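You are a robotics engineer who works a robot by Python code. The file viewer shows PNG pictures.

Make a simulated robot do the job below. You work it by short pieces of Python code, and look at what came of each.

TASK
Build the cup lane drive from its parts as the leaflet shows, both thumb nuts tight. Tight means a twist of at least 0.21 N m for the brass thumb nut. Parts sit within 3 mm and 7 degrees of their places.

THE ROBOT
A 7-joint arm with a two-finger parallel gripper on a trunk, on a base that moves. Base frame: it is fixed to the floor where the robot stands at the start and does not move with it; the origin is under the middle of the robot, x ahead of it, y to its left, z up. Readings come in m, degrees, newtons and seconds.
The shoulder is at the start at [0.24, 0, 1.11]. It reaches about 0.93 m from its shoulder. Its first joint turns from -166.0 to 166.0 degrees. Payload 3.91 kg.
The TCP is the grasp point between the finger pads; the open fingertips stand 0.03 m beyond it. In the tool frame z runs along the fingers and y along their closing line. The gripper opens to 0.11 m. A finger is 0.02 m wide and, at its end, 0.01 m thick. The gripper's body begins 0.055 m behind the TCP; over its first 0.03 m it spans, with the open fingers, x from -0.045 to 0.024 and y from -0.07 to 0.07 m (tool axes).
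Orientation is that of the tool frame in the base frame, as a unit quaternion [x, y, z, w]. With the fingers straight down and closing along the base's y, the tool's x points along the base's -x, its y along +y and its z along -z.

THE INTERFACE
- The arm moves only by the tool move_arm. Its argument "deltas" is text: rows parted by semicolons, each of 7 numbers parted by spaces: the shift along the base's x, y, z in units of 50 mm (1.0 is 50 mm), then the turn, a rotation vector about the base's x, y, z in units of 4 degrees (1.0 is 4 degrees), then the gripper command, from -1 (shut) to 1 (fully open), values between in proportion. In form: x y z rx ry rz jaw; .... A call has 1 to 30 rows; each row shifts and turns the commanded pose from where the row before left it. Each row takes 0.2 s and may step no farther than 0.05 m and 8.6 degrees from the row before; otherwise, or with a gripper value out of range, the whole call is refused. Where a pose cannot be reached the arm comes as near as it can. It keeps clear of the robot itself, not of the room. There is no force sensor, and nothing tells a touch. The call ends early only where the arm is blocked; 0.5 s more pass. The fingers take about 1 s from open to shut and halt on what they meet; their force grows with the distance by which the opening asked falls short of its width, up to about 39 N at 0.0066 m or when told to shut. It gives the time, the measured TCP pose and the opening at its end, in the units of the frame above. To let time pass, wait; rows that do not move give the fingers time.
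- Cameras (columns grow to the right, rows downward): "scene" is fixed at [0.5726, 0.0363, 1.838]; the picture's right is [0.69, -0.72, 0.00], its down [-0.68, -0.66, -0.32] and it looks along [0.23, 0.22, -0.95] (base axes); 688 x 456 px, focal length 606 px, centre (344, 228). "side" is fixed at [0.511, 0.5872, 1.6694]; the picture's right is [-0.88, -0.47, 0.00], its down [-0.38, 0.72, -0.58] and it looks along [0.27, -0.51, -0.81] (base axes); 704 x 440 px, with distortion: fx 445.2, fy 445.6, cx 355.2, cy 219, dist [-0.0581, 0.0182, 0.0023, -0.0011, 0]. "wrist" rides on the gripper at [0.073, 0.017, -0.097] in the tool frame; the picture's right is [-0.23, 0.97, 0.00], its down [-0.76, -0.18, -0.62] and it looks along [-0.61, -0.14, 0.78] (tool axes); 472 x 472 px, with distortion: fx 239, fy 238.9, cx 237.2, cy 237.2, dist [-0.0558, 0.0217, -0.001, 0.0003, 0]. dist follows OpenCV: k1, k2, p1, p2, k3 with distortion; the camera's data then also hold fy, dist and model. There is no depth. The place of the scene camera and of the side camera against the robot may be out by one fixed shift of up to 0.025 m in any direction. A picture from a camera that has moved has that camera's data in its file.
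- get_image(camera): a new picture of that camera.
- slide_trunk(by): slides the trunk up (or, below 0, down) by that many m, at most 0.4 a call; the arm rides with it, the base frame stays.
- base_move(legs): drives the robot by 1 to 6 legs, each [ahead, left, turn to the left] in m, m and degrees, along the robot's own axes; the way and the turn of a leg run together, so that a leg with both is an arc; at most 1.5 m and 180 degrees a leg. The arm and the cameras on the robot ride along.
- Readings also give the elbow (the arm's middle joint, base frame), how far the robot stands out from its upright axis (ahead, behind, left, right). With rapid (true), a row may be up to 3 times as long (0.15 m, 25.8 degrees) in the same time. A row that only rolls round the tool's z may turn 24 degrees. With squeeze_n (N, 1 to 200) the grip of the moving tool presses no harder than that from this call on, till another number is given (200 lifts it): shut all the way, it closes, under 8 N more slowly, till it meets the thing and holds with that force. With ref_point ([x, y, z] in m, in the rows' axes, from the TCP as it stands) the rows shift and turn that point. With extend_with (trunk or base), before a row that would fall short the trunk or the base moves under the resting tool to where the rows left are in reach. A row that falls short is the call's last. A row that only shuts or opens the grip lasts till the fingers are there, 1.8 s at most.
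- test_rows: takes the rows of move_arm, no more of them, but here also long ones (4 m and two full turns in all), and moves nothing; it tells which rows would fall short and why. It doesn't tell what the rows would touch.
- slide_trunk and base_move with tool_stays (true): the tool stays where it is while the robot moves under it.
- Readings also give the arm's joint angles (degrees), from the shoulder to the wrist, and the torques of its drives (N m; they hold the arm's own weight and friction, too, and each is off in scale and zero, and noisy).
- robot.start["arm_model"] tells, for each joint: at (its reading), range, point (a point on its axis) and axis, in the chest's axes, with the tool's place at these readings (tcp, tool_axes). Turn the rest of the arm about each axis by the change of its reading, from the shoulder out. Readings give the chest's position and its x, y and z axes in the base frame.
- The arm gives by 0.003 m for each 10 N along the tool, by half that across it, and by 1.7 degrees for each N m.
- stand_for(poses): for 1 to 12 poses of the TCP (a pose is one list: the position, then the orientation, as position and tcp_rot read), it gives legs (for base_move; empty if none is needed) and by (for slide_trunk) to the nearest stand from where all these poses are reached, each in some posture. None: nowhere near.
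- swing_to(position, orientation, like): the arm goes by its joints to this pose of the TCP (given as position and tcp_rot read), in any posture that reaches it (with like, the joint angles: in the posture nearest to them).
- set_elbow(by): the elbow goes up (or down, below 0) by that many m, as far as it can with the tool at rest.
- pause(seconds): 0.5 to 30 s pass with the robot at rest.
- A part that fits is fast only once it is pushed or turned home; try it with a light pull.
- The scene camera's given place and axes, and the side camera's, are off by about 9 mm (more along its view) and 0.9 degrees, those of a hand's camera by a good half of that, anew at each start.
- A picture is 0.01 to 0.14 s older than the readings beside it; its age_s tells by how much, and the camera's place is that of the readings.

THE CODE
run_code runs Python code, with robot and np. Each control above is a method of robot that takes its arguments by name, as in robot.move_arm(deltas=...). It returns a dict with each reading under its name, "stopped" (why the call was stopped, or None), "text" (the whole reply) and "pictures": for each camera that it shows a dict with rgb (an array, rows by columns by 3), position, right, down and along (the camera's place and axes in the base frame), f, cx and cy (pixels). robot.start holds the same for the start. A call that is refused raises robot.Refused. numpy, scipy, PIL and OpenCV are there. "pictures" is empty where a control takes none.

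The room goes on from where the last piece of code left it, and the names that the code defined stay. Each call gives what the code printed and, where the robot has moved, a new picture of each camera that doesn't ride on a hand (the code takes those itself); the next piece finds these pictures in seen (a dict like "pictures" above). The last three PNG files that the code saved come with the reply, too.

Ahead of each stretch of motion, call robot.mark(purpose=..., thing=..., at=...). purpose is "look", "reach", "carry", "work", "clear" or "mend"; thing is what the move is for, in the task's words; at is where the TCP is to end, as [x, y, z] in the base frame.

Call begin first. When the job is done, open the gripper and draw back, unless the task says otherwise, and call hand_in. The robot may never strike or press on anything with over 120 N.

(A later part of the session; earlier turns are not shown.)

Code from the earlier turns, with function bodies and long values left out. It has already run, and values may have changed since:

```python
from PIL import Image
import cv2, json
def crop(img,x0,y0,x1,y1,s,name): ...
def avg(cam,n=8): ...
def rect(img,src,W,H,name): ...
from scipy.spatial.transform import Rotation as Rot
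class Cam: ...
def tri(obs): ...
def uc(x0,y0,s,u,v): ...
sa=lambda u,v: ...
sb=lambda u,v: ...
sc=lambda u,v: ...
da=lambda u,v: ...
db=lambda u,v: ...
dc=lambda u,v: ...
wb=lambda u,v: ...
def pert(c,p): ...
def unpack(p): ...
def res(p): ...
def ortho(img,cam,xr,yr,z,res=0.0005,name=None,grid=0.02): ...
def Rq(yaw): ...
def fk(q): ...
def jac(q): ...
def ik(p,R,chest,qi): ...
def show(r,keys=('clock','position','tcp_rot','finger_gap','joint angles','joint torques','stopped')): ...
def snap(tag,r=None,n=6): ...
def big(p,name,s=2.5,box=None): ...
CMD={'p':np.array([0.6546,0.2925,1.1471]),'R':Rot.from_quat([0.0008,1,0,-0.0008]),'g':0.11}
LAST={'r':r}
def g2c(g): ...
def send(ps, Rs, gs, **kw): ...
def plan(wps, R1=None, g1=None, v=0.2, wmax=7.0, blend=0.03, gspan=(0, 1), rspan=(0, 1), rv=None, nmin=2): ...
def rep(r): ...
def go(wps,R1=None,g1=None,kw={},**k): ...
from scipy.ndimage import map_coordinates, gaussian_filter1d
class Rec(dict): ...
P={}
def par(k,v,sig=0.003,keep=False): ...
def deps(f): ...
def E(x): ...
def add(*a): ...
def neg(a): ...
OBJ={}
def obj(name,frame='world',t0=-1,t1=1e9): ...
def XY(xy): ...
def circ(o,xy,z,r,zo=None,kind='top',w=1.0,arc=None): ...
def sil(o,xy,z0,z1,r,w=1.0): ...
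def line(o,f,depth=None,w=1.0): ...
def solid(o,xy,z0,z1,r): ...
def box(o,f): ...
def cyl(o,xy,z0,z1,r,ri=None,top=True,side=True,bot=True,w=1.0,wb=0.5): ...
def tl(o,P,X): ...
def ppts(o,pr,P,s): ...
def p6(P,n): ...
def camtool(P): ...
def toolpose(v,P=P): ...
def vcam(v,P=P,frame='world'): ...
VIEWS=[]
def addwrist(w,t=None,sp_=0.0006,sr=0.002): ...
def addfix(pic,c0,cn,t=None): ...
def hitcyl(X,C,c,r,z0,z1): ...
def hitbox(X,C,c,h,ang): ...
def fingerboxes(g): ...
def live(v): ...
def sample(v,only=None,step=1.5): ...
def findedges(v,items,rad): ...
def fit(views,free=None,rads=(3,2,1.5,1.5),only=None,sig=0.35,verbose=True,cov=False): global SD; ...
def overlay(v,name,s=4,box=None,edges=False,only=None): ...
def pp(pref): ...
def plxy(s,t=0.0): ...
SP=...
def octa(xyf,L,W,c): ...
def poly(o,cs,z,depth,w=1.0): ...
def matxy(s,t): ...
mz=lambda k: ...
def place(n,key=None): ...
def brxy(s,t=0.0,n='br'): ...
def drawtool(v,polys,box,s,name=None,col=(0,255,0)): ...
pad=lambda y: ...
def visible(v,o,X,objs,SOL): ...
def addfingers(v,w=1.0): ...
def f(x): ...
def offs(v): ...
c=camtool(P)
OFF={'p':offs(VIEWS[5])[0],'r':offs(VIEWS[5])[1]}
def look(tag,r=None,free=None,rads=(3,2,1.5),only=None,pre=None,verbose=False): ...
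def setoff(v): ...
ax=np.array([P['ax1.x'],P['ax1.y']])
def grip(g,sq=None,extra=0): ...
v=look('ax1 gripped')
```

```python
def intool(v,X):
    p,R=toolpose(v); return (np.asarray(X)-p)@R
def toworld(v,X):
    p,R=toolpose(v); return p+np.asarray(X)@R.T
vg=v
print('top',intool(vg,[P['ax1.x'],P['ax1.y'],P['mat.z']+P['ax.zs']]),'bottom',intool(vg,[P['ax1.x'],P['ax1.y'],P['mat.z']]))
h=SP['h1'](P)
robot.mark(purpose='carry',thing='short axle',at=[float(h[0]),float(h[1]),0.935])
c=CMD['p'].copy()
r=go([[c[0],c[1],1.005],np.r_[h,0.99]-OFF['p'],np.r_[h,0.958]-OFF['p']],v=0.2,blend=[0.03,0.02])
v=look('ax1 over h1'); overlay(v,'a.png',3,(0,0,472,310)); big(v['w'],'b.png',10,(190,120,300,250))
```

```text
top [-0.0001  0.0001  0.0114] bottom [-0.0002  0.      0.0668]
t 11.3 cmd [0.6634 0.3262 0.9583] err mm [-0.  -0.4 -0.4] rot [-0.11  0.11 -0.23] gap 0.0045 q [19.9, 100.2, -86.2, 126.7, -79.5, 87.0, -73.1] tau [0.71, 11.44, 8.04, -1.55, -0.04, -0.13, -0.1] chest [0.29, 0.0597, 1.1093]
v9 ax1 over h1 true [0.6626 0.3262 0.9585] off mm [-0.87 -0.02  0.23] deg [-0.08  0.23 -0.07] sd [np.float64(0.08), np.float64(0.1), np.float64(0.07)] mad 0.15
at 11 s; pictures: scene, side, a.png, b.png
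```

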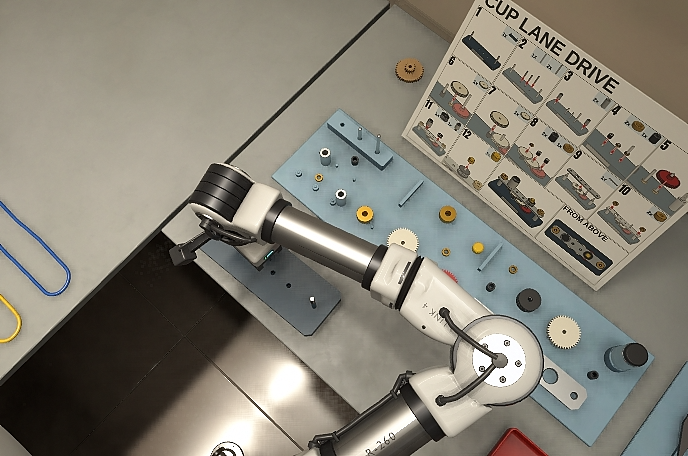

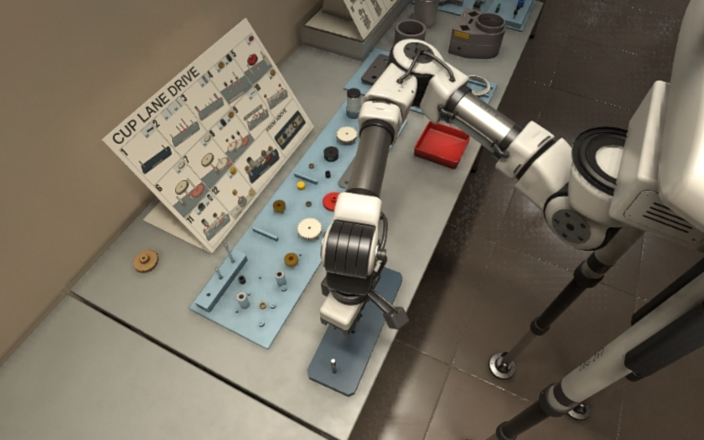

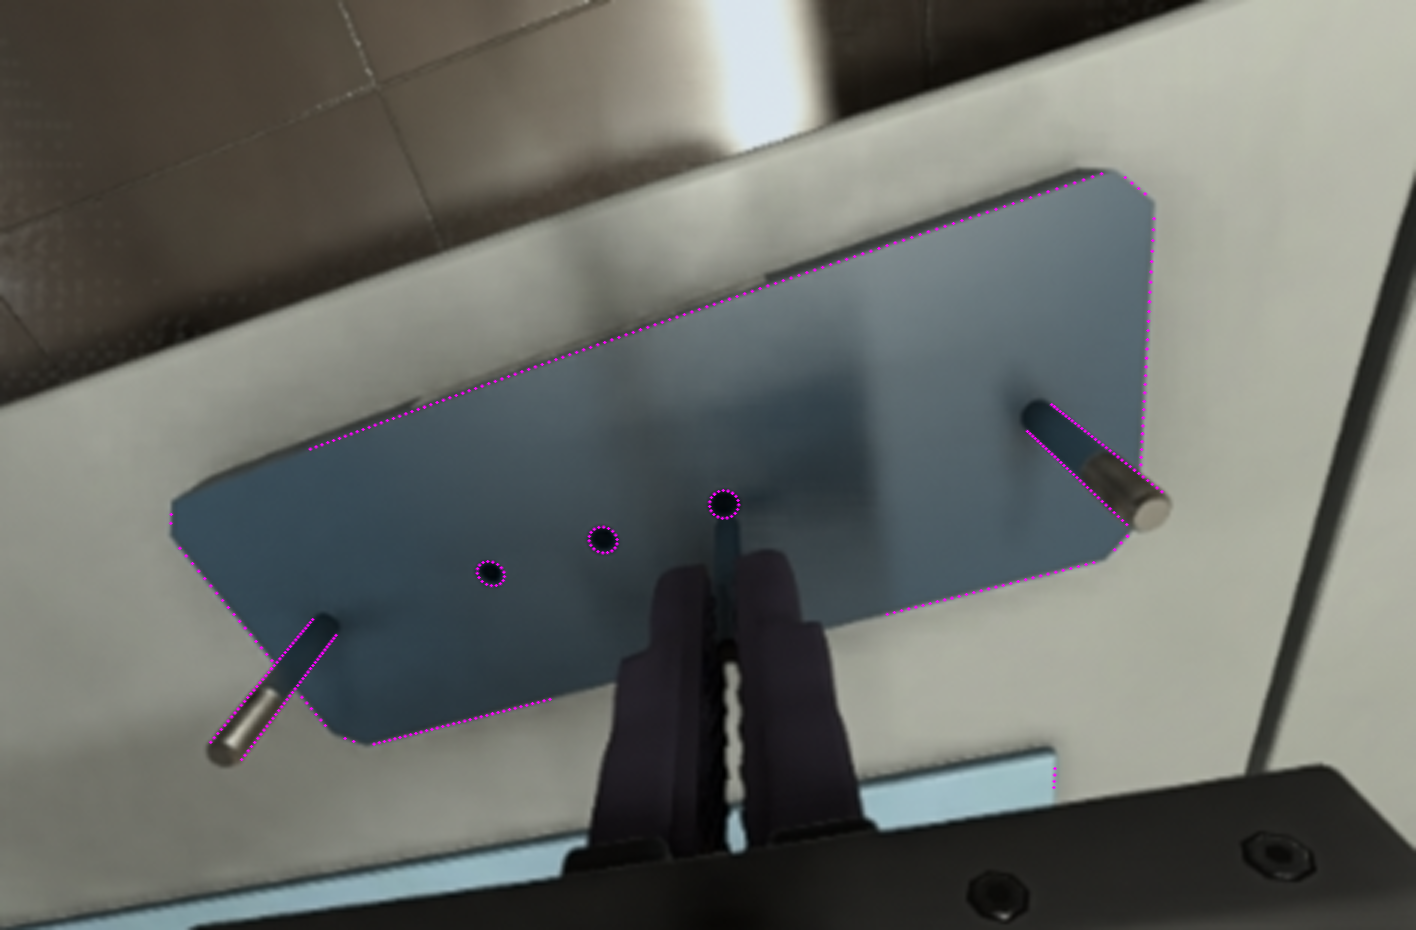

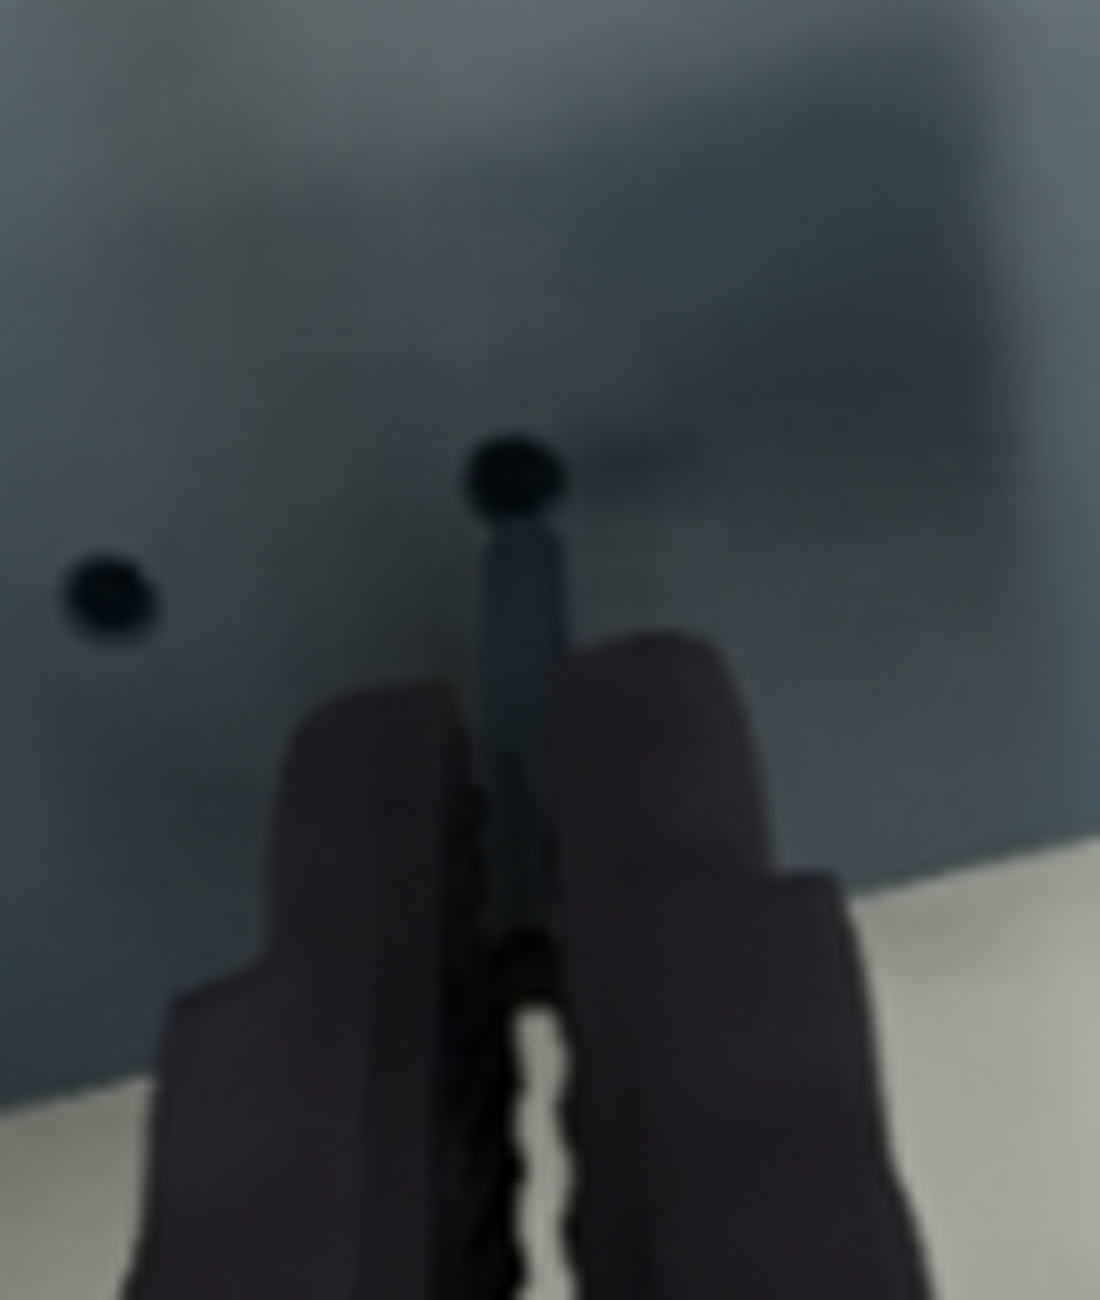

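```python
import inspect
_src_fe='''
def findedges(v,items,rad):
    if not items: return
    if 'coef' not in v:
        from scipy.ndimage import spline_filter
        v['coef']=[spline_filter(v['img'][...,c],3,output=np.float32) for c in range(3)]
    uv=np.concatenate([i['uv'] for i in items]); n=np.concatenate([i['n'] for i in items])
    ts=np.arange(-rad-1.5,rad+1.51,0.25); pts=uv[:,None,:]+n[:,None,:]*ts[None,:,None]
    prof=np.stack([map_coordinates(v['coef'][c],[pts[...,1],pts[...,0]],order=3,prefilter=False,mode='nearest') for c in range(3)],-1)
    g=np.linalg.norm(gaussian_filter1d(prof,1.6,axis=1,order=1,mode='nearest')*4,axis=2)
    pk=(g[:,1:-1]>=g[:,:-2])&(g[:,1:-1]>g[:,2:])&(np.abs(ts[1:-1])<=rad)
    sc_=np.where(pk,g[:,1:-1]*np.exp(-0.5*(ts[1:-1]/(rad*0.7))**2),0); j=sc_.argmax(1)+1; I=np.arange(len(j))
    a,b,c=g[I,j-1],g[I,j],g[I,j+1]; off=ts[j]+0.25*0.5*(a-c)/np.minimum(a-2*b+c,-1e-9)
    lum=prof.mean(axis=(1,2))
    wt=np.where(sc_.max(1)>0,np.clip((b*np.clip(110/(lum+15),0.8,2.5)-4)/16,0,1),0); off=np.where(wt>0,off,0); k=0
    for i in items:
        m=len(i['uv']); i['e']=i['uv']+i['n']*off[k:k+m,None]; i['wt']=wt[k:k+m]*i['pr']['w']; i['off']=off[k:k+m]; k+=m
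'''
exec(_src_fe)
def overlay(v,name,s=4,box=None,edges=False,only=None,gam=0.7):
    H,W=v['img'].shape[:2]; box=box or (0,0,W,H if v['kind']=='fix' else 310)
    a=cv2.resize(v['img'][box[1]:box[3],box[0]:box[2]],None,fx=s,fy=s,interpolation=cv2.INTER_CUBIC)
    a=np.ascontiguousarray((255*np.clip(a/max(np.percentile(a,99.5),60),0,1)**gam).astype(np.uint8))
    it=sample(v,only)
    if edges: findedges(v,it,1.5)
    rr=16 if s<6 else 28
    for i in it:
        for u in (i['uv']-box[:2]+0.5)*s-0.5: cv2.circle(a,(int(u[0]*16),int(u[1]*16)),rr,(255,0,255) if i['o']['frame']=='world' else (0,255,0),-1,cv2.LINE_AA,4)
        if edges:
            for u in (i['e'][i['wt']>0.2]-box[:2]+0.5)*s-0.5: cv2.circle(a,(int(u[0]*16),int(u[1]*16)),rr*3//4,(255,255,0),-1,cv2.LINE_AA,4)
    if name: Image.fromarray(a).save(name)
    return a
par('pl.rst',0.0029,0.0005)
for s in('s1','s2'): circ(OBJ[s],SP[s],add('pl.z','pl.hs'),'pl.rst',None,'top',0.7)
# held axle: tool frame, z along the fingers
def heldaxle(n,vg,src,ztop):
    top=intool(vg,[P[src+'.x'],P[src+'.y'],P['mat.z']+P[ztop]]); bot=intool(vg,[P[src+'.x'],P[src+'.y'],P['mat.z']])
    o=obj(n,'tool',vg['t']+0.5); par(n+'.x',bot[0],0.0002); par(n+'.y',0,0.001); par(n+'.zb',bot[2]-0.001,0.003); par(n+'.zt',top[2],0.001)
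    sil(o,n,0.03,add(n+'.zb',-0.001),'ax.r'); circ(o,n,n+'.zb',0.0026,None,'top',1,arc=(0.4,1)); solid(o,n,n+'.zt',n+'.zb',0.0026)
    return o
heldaxle('Hax1',vg,'ax1','ax.zs')
fit(VIEWS,rads=(2,1.5,1.5)); pp('he. pl. mat. Hax1 ax1 ax.')
print(offs(v)); tip=toworld(v,[P['Hax1.x'],P['Hax1.y'],P['Hax1.zb']]); print(tip,SP['h1'](P),P['pl.z'])
overlay(v,'a.png',12,(185,145,285,235),True); overlay(v,'b.png',8,(320,110,410,190),True)
```

```text
rad 2 n 5997 mad px 0.178 N 180
rad 1.5 n 5980 mad px 0.174 N 180
rad 1.5 n 5978 mad px 0.173 N 180
he.x=-1.08(0.15)  he.rx=7.57(0.81)  he.y=-3.57(0.15)  he.ry=-2.61(1.14)  he.z=1.20(0.33)  he.rz=-4.37(0.85)  he.f=0.04(0.77)  he.cx=78.34(204.88)  he.cy=-56.98(243.23)  pl.x=664.41(0.26)  pl.y=303.38(0.28)  pl.a=75.83(1.06)  pl.z=877.82(0.56)  pl.L=124.98(0.19)  pl.W=44.98(0.07)  pl.c=8.04(0.11)  pl.s=99.94(0.15)  pl.h2=-12.01(0.08)  pl.d=33.71(0.08)  pl.rh=3.72(0.04)  pl.rs=3.74(0.03)  pl.hs=58.62(0.19)  mat.x=884.78(0.42)  mat.y=90.46(0.54)  mat.a=33.45(1.07)  mat.z=866.19(0.56)  mat.L=332.64(0.53)  mat.W=88.14(0.16)  ax.r=2.93(0.02)  ax.zs=55.07(0.36)  ax.zl=80.45(0.32)  ax1.x=934.44(0.42)  ax1.y=391.31(0.26)  ax1.tx=0.90(8.86)  ax1.ty=3.54(4.66)  pl.rst=2.98(0.05)  Hax1.x=-0.20(0.20)  Hax1.y=-0.23(0.09)  Hax1.zb=67.24(0.67)  Hax1.zt=11.38(0.00)
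(array([-0.0009, -0.0001,  0.0001]), array([-0.0019,  0.0034, -0.0013]))
[0.6625 0.3257 0.8911] [0.6628 0.325 ] 0.8778213526456236
at 11 s; pictures: a.png, b.png
```

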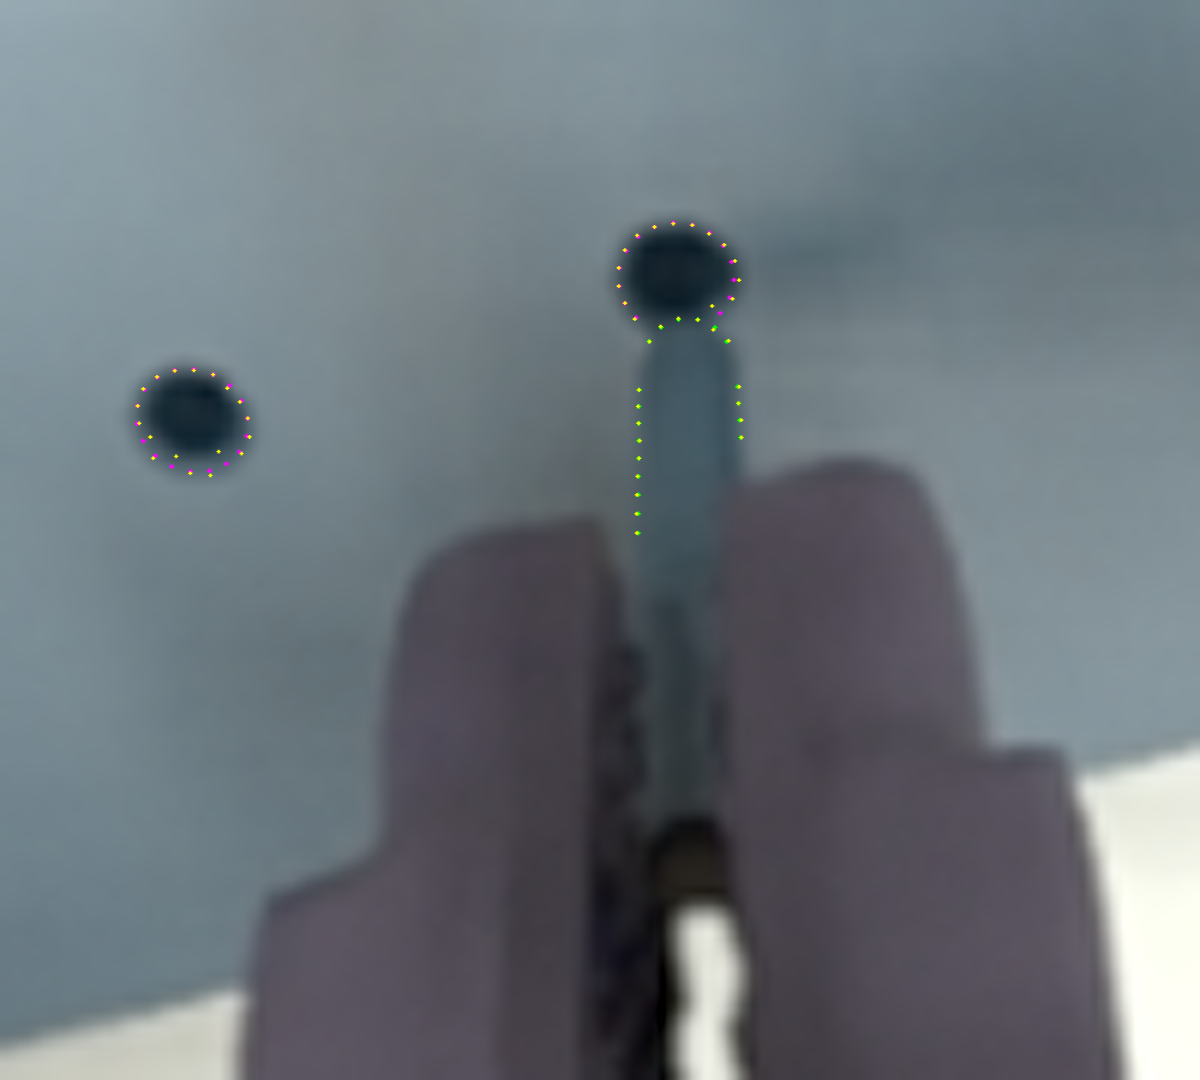

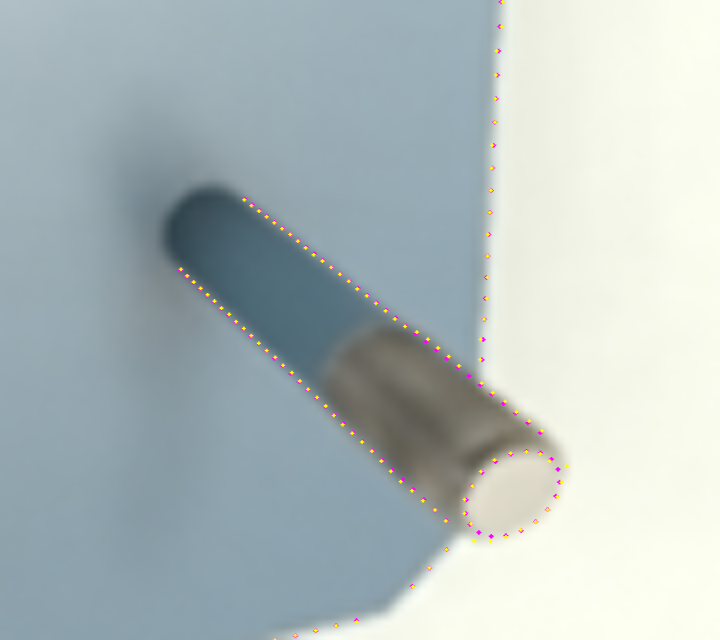

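```python
def aim(v,ptool,target):
    # commanded position that brings the tool-frame point to target, from the view v (same orientation)
    return v['w']['cmd'][0]+(np.asarray(target)-toworld(v,ptool))
def H3(n,z='zb'): return np.array([P[n+'.x'],P[n+'.y'],P[n+'.'+z]])
h=SP['h1'](P)
a=aim(v,H3('Hax1'),np.r_[h,P['pl.z']+0.001])
r=go([a+[0,0,0.006],a],v=0.04)
v=look('ax1 mouth',free=lambda k:k in('Hax1.y',)); print(toworld(v,H3('Hax1'))-np.r_[h,P['pl.z']])
overlay(v,'a.png',12,(185,145,285,235))
```

```text
t 12.2 cmd [0.6637 0.3255 0.946 ] err mm [-0.1 -1.4 -0.1] rot [ 0.    0.11 -0.23] gap 0.0045 q [19.9, 99.4, -87.9, 127.0, -81.1, 86.1, -73.0] tau [0.25, 11.5, 8.05, -1.46, -0.03, -0.1, -0.02] chest [0.29, 0.0597, 1.1093]
v10 ax1 mouth true [0.6633 0.3254 0.946 ] off mm [-0.44 -0.07  0.06] deg [-0.09  0.16 -0.07] sd [np.float64(0.05), np.float64(0.08), np.float64(0.06)] mad 0.15
[0.0005 0.0001 0.001 ]
at 12 s; pictures: scene, side, a.png
```

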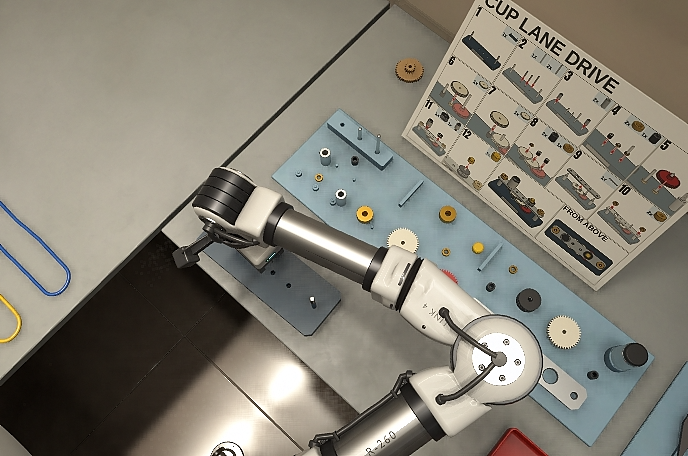

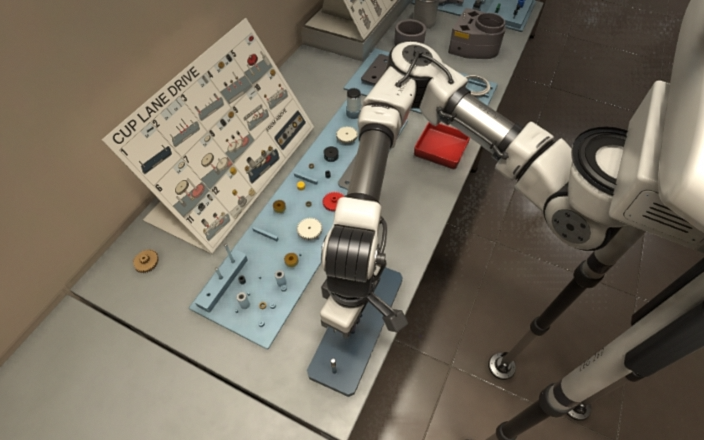

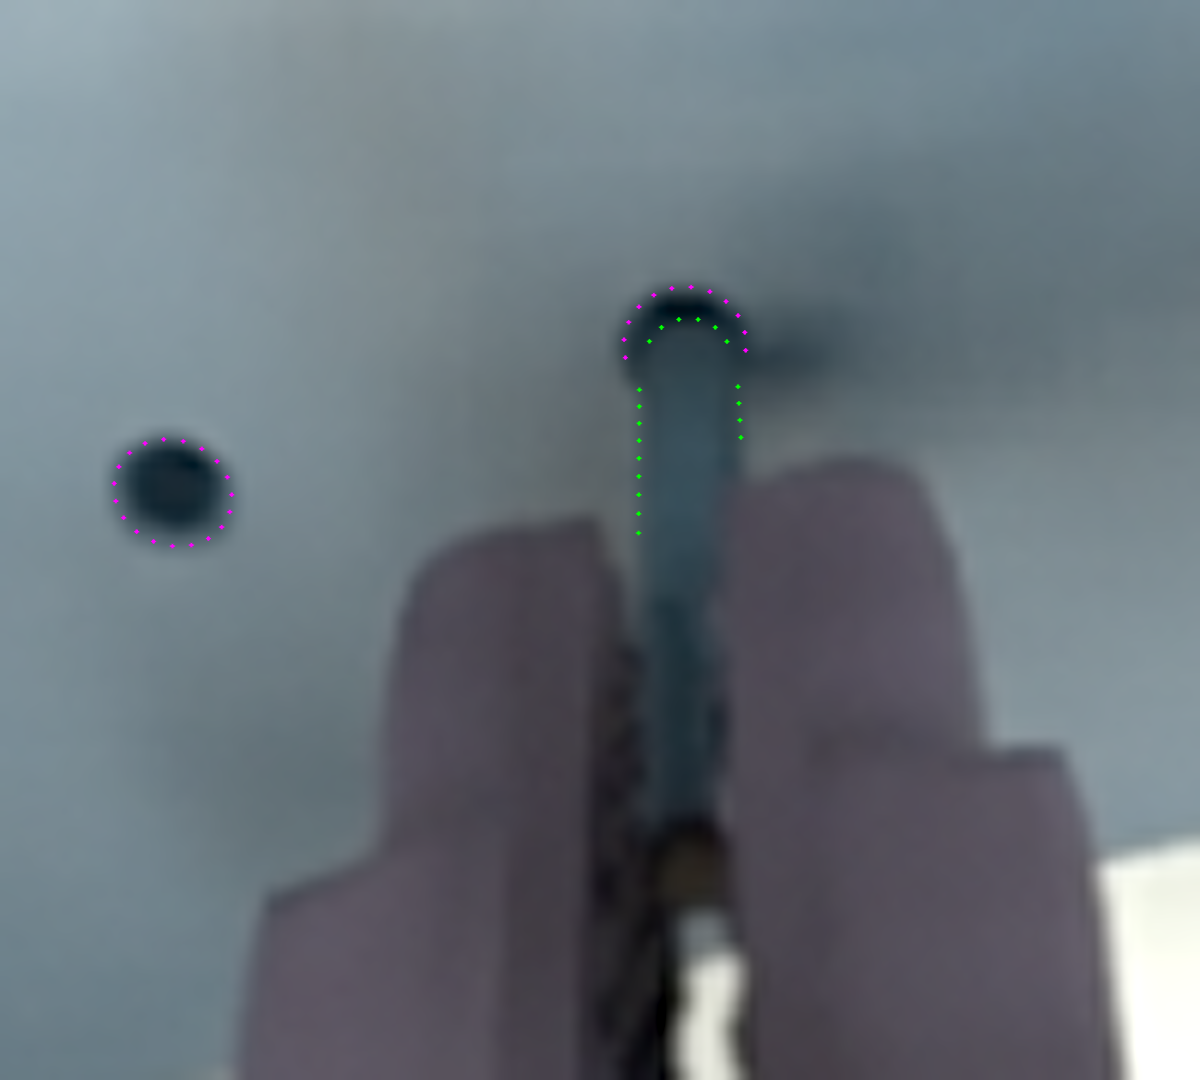

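```python
a=aim(v,H3('Hax1'),np.r_[h,P['pl.z']])
r=go([a+[0,0,0.0002],a-[0,0,0.012]],v=0.02,blend=0.0005)
v=look('ax1 in12',free=lambda k:k in('Hax1.y',)); print(toworld(v,H3('Hax1'))-np.r_[h,P['pl.z']])
overlay(v,'a.png',12,(185,145,285,235))
```

```text
t 13.4 cmd [0.6632 0.3254 0.933 ] err mm [-1.5 -1.   0.6] rot [ 0.    0.   -0.23] gap 0.0045 q [19.7, 98.6, -89.5, 127.4, -82.8, 85.2, -72.7] tau [0.26, 11.4, 6.85, -1.26, -0.05, -0.06, -0.05] chest [0.2899, 0.0596, 1.1094]
v11 ax1 in12 true [0.6624 0.3251 0.934 ] off mm [-0.82 -0.28  0.96] deg [-0.05  0.15 -0.06] sd [np.float64(0.04), np.float64(0.07), np.float64(0.05)] mad 0.16
[-0.0004 -0.0003 -0.0111]
at 13 s; pictures: scene, side, a.png
```

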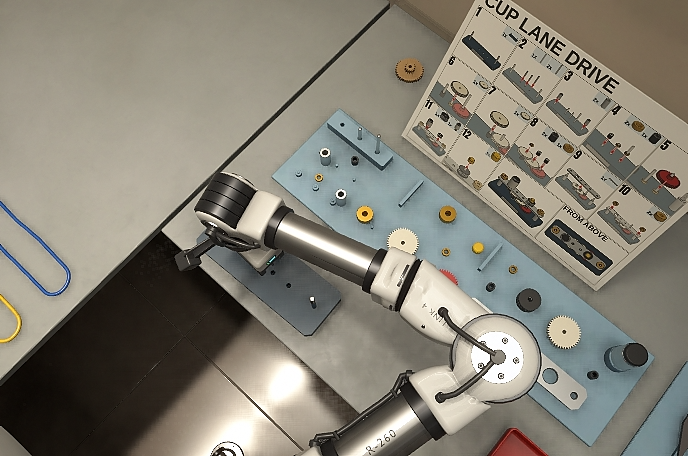

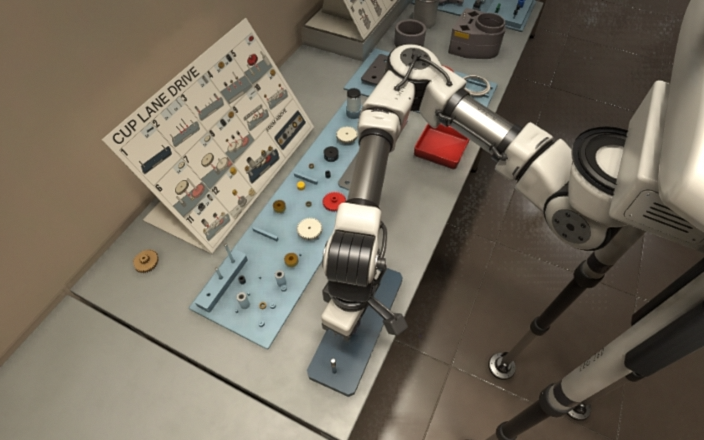

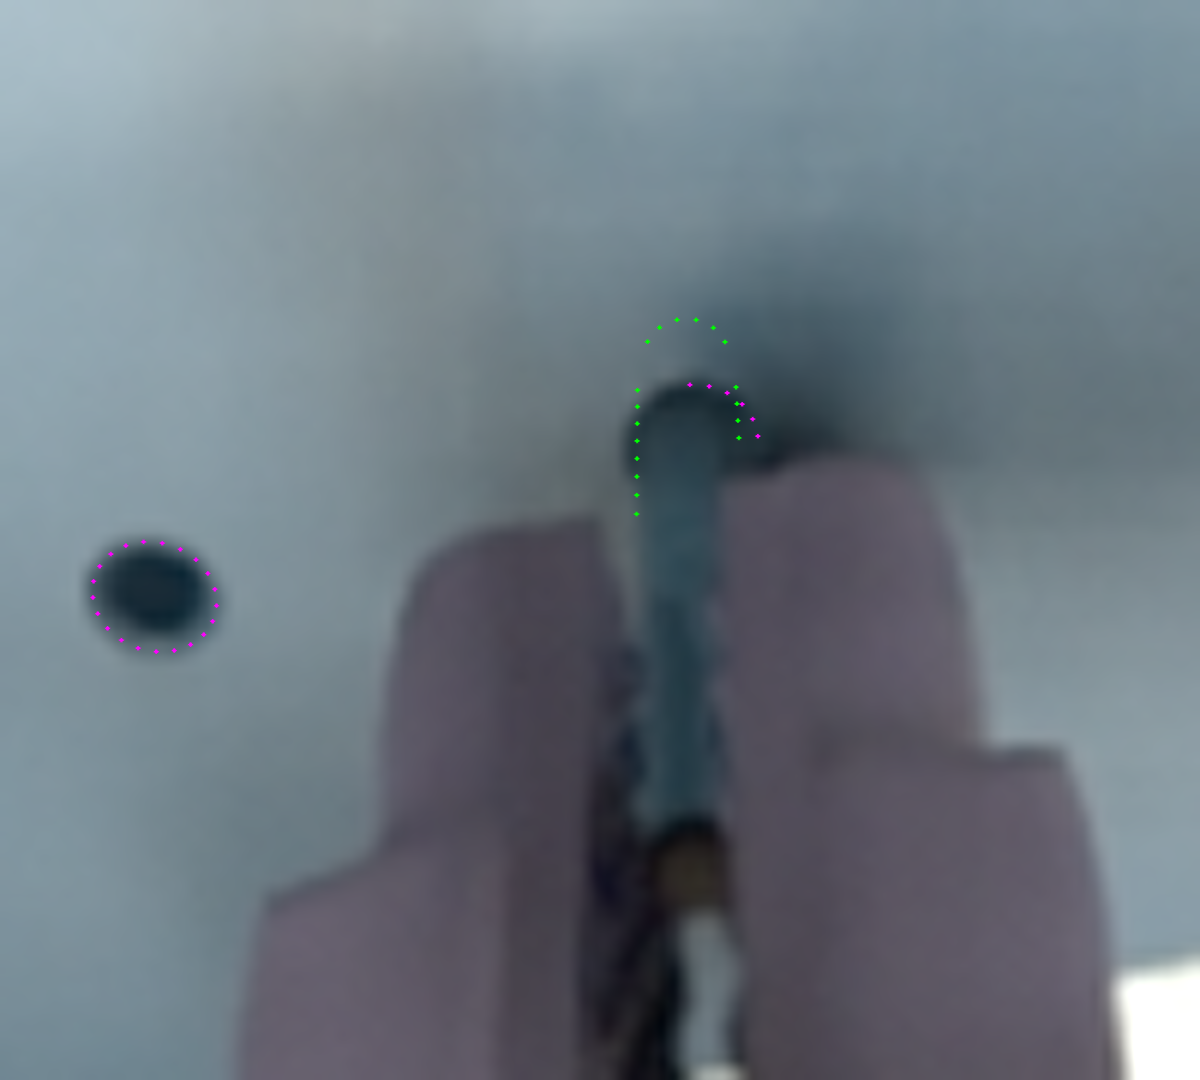

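```python
r=go([CMD['p']+[0.0002,0.0001,-0.006]],v=0.02)
v=look('ax1 in18'); print(toworld(v,H3('Hax1'))-np.r_[h,P['pl.z']])
overlay(v,'a.png',12,(185,145,285,235))
```

```text
t 14.1 cmd [0.6634 0.3255 0.927 ] err mm [-1.8 -1.   6.4] rot [ 0.    0.   -0.11] gap 0.0045 q [19.6, 98.6, -89.6, 127.2, -82.9, 85.2, -72.7] tau [-0.11, 9.11, 3.1, -1.49, -0.39, -0.39, -0.1] chest [0.2889, 0.0592, 1.1102]
v12 ax1 in18 true [0.6623 0.3252 0.9338] off mm [-1.15 -0.27  6.84] deg [-0.04  0.03 -0.06] sd [np.float64(0.04), np.float64(0.07), np.float64(0.05)] mad 0.16
[-0.0004 -0.0002 -0.0112]
at 14 s; pictures: scene, side, a.png
```

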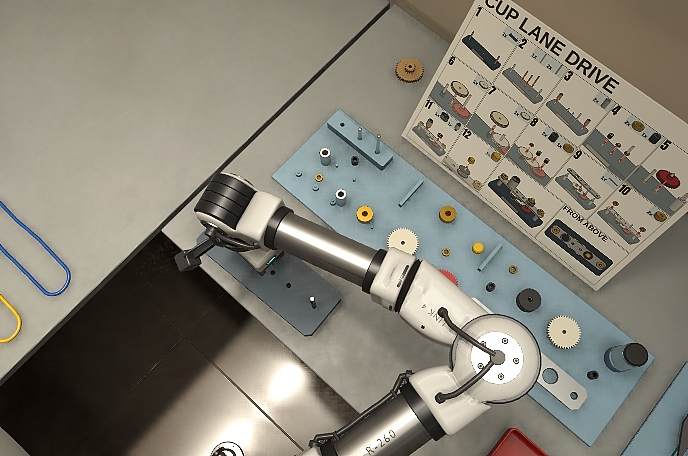

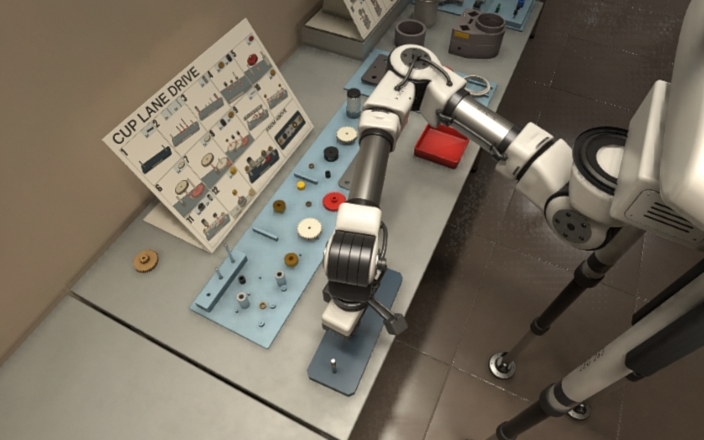

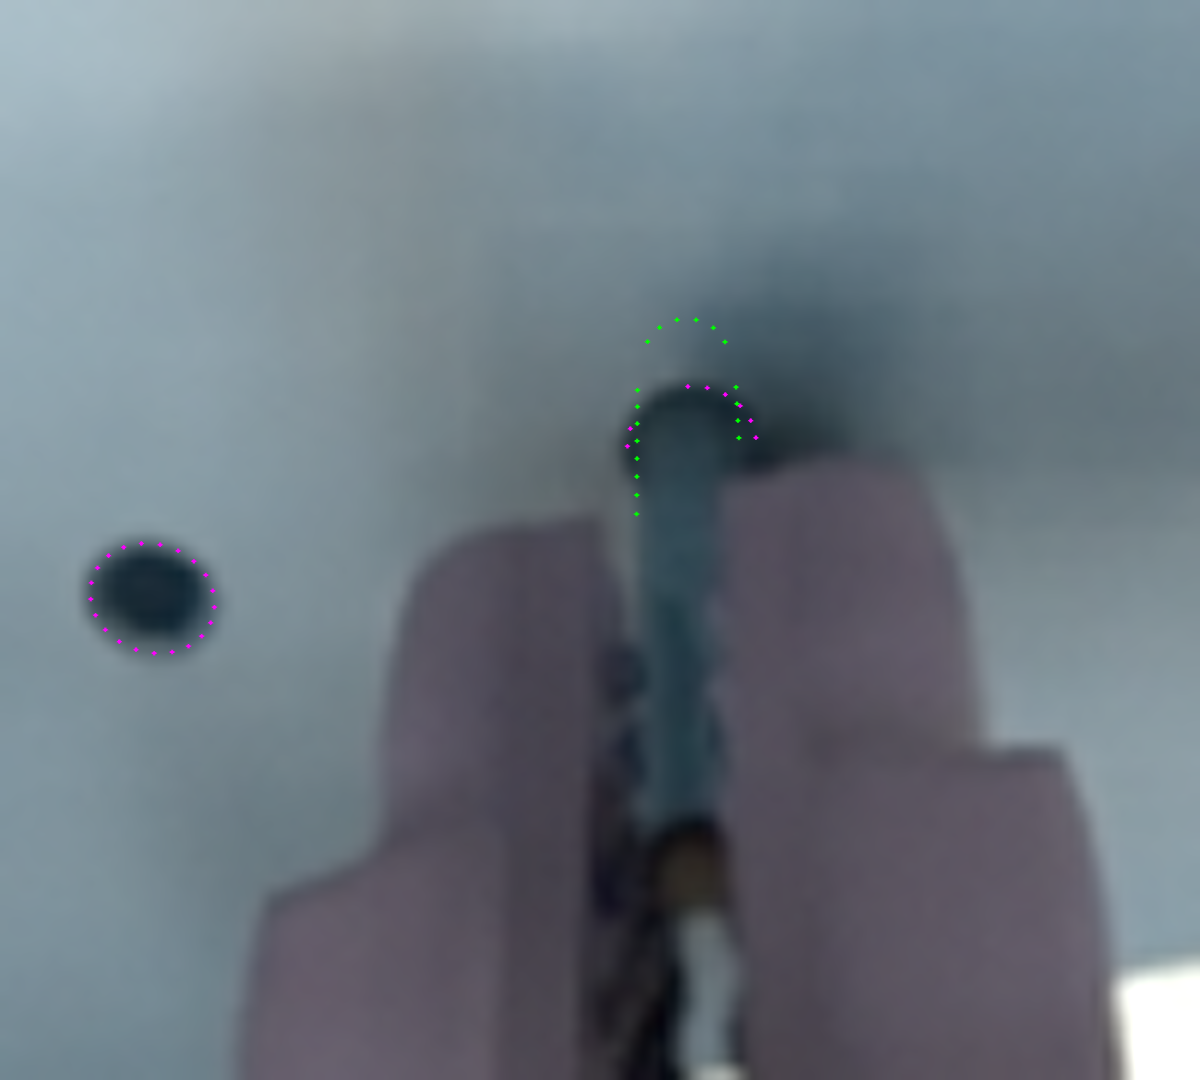

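```python
vseat=v
OBJ['Hax1']['t1']=v['t']
# its lower end is hidden once it is in the hole
OBJ['Hax1']['t1']=VIEWS[-3]['t']
def inplate(n,spot,hk,t0):
    o=obj(n,'world',t0); par(n+'.tx',0,0.005); par(n+'.ty',0,0.005)
    sil(o,SP[spot],'pl.z',add('pl.z',hk,-0.001),'ax.r'); circ(o,SP[spot],add('pl.z',hk),'ax.rt',None,'top',0.5,arc=(-1,-0.2)); solid(o,SP[spot],'pl.z',add('pl.z',hk),'ax.r')
    o['tilt']=lambda P,n=n:(P[n+'.tx'],P[n+'.ty'],P['pl.z']-0.005); return o
par('A.hs',0.044,0.002); par('A.hl',0.0694,0.002); par('ax.rt',0.0027,0.0003)
inplate('A1','h1','A.hs',v['t']+0.5)
def release(dz,g,n=2):
    # ease the push, then open
    p=CMD['p']+[0,0,dz]
    ps=[(CMD['p']+p)/2,p,p] if abs(dz)>0.003 else [p,p] if dz else [p]
    r=send(ps,[CMD['R']]*len(ps),[CMD['g']]*(len(ps)-1)+[g]); return r
robot.mark(purpose='clear',thing='short axle',at=[float(h[0]),float(h[1]),0.965])
r=release(0.0065,0.022); rep(r)
ax=np.array([P['ax2.x'],P['ax2.y']]); setoff(VIEWS[7])
robot.mark(purpose='reach',thing='second short axle',at=[float(ax[0]),float(ax[1]),0.933])
c=CMD['p'].copy()
r=go([[c[0],c[1],0.985],np.r_[ax,0.99]-OFF['p'],np.r_[ax,0.95]-OFF['p']],v=0.2,blend=[0.02,0.02])
v=look('ax2 hover',free=lambda k:k.startswith('ax2.')); overlay(v,'a.png',4,(0,0,340,300))
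print(P['ax2.x'],P['ax2.y'])
crop(seen['side']['rgb'],295,250,415,400,8,'b.png')
```

```text
t 15.2 cmd [0.6634 0.3255 0.9335] err mm [-1.8 -0.9 -0. ] rot [-0.11  0.   -0.  ] gap 0.0226 q [19.6, 98.7, -89.5, 127.4, -82.8, 85.2, -72.6] tau [0.57, 11.5, 8.26, -1.31, 0.01, -0.07, -0.06] chest [0.289, 0.0594, 1.1107]
t 18.0 cmd [0.9367 0.3527 0.9505] err mm [-0.3 -1.5 -1.3] rot [-0.11  0.11 -0.  ] gap 0.0226 q [8.0, 96.2, -91.5, 72.4, -83.7, 90.6, -115.7] tau [0.76, 18.38, 8.57, -0.98, -0.03, -0.11, -0.01] chest [0.289, 0.0594, 1.1108]
v13 ax2 hover true [0.9362 0.352  0.9495] off mm [-0.41 -0.75 -0.97] deg [-0.12  0.14  0.02] sd [np.float64(0.05), np.float64(0.05), np.float64(0.11)] mad 0.3
0.9358317539141064 0.35183724170893144
at 18 s; pictures: scene, side, a.png, b.png
```

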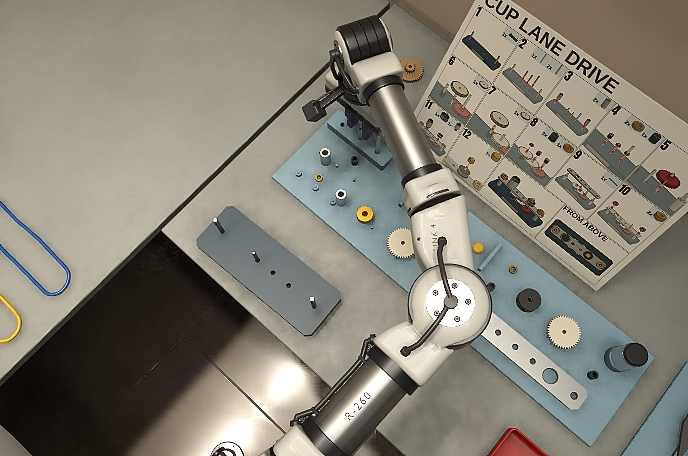

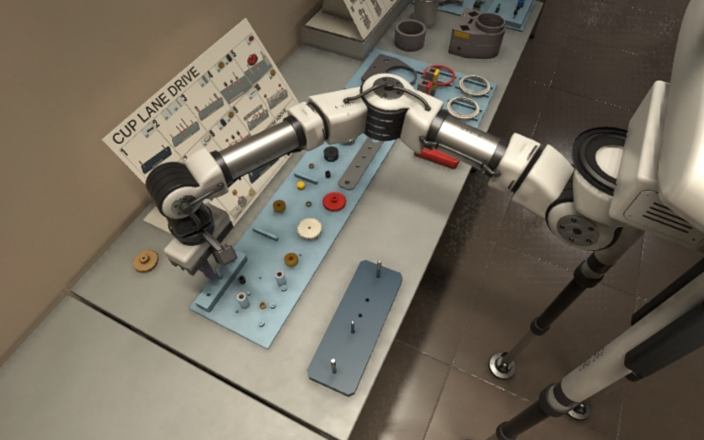

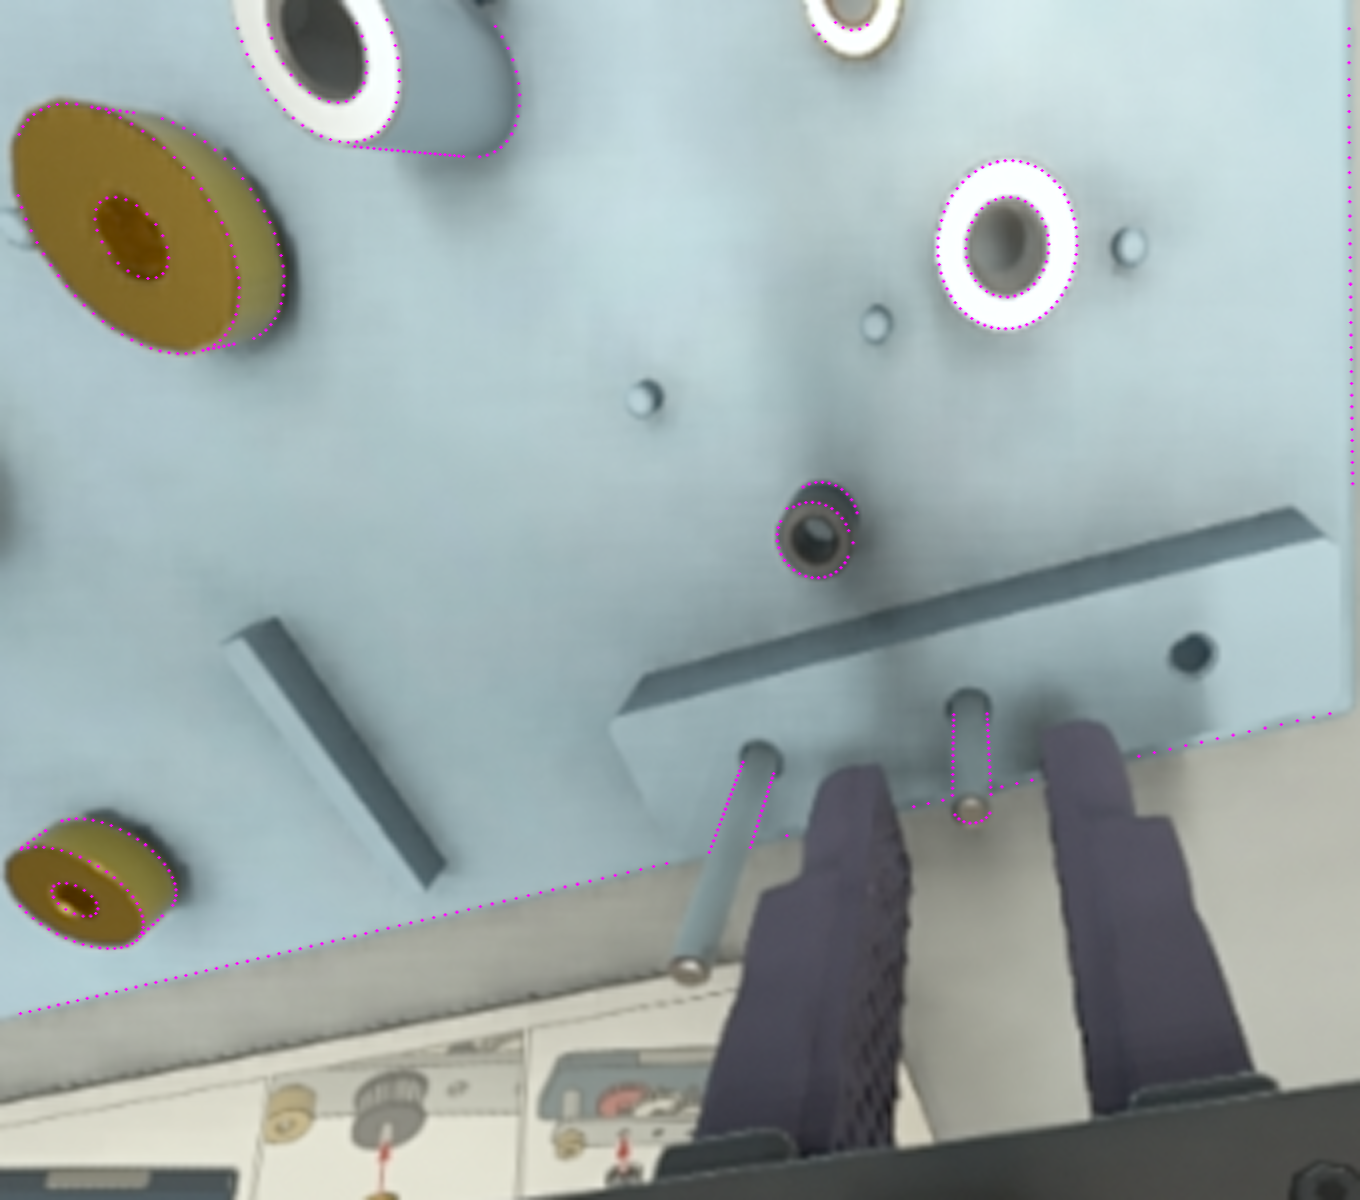

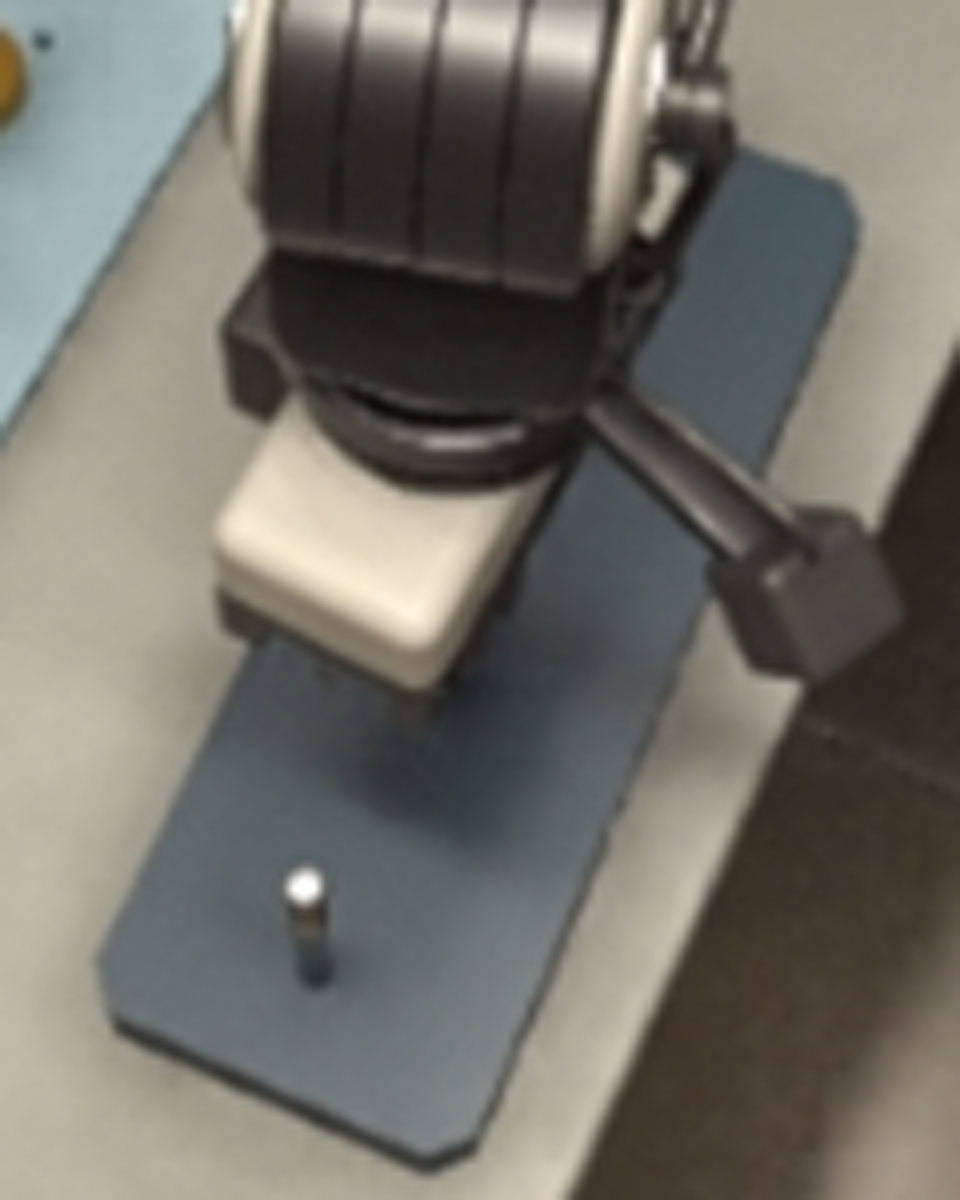

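```python
setoff(v); ax=np.array([P['ax2.x'],P['ax2.y']])
r=go([np.r_[ax,0.933]-OFF['p']],v=0.07)
v=look('ax2 down',free=lambda k:k.startswith('ax2.')); vg=v
e=intool(v,[P['ax2.x'],P['ax2.y'],P['mat.z']+0.045]); print('axle in tool',e)
assert abs(e[1])<0.0008 and abs(e[0])<0.002
r=grip(0.0); OBJ['ax2']['t1']=v['t']
heldaxle('Hax2',vg,'ax2','ax.zs')
h=SP['h2'](P); setoff(VIEWS[10])
robot.mark(purpose='carry',thing='second short axle',at=[float(h[0]),float(h[1]),0.934])
c=CMD['p'].copy(); d=np.array([P['Hax2.x'],0,0])
r=go([[c[0],c[1],1.03],np.r_[h,1.0]-OFF['p']+d,np.r_[h,0.949]-OFF['p']+d],v=0.2,blend=[0.02,0.025])
v=look('ax2 over h2',free=lambda k:k.startswith('Hax2.') or k.startswith('A1.') or k=='A.hs'); pp('Hax2 A1 A.')
print(toworld(v,H3('Hax2'))-np.r_[h,P['pl.z']])
overlay(v,'a.png',3,(0,0,472,310)); overlay(v,'b.png',10,(185,135,310,235))
```

```text
t 18.9 cmd [0.9362 0.3526 0.934 ] err mm [-0.8 -0.8 -0.7] rot [-0.11  0.   -0.  ] gap 0.0226 q [8.2, 95.0, -92.4, 73.1, -84.7, 89.2, -115.3] tau [0.71, 18.0, 8.46, -1.01, 0.0, -0.09, -0.03] chest [0.289, 0.0594, 1.1108]
v14 ax2 down true [0.9349 0.3524 0.9332] off mm [-1.32 -0.2  -0.73] deg [-0.09  0.07  0.03] sd [np.float64(0.04), np.float64(0.04), np.float64(0.1)] mad 0.24
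axle in tool [-0.0012 -0.0008  0.0221]
t 19.6 cmd [0.9362 0.3526 0.934 ] err mm [-0.6 -2.2  0.2] rot [-0.11  0.   -0.  ] gap 0.0046 q [8.3, 95.0, -92.4, 73.0, -84.7, 89.2, -115.4] tau [0.32, 18.52, 8.66, -1.21, 0.04, -0.02, -0.05] chest [0.289, 0.0594, 1.1108]
t 23.0 cmd [0.6645 0.2915 0.9489] err mm [-1.1 -0.1 -0.2] rot [-0.11  0.   -0.  ] gap 0.0046 q [25.9, 99.9, -86.7, 131.1, -80.4, 86.1, -74.9] tau [0.65, 11.79, 8.13, -1.52, 0.08, -0.01, -0.03] chest [0.2893, 0.0589, 1.1092]
v15 ax2 over h2 true [0.6634 0.2917 0.9485] off mm [-1.1   0.27 -0.4 ] deg [-0.16  0.   -0.05] sd [np.float64(0.05), np.float64(0.09), np.float64(0.05)] mad 0.14
A.hs=42.65(0.49)  A.hl=69.40(0.00)  A1.tx=-0.22(4.75)  A1.ty=-0.67(2.56)  Hax2.x=-1.22(0.20)  Hax2.y=-0.16(0.09)  Hax2.zb=66.98(0.58)  Hax2.zt=11.99(0.00)
[-0.0007 -0.      0.0037]
at 23 s; pictures: scene, side, a.png, b.png
```

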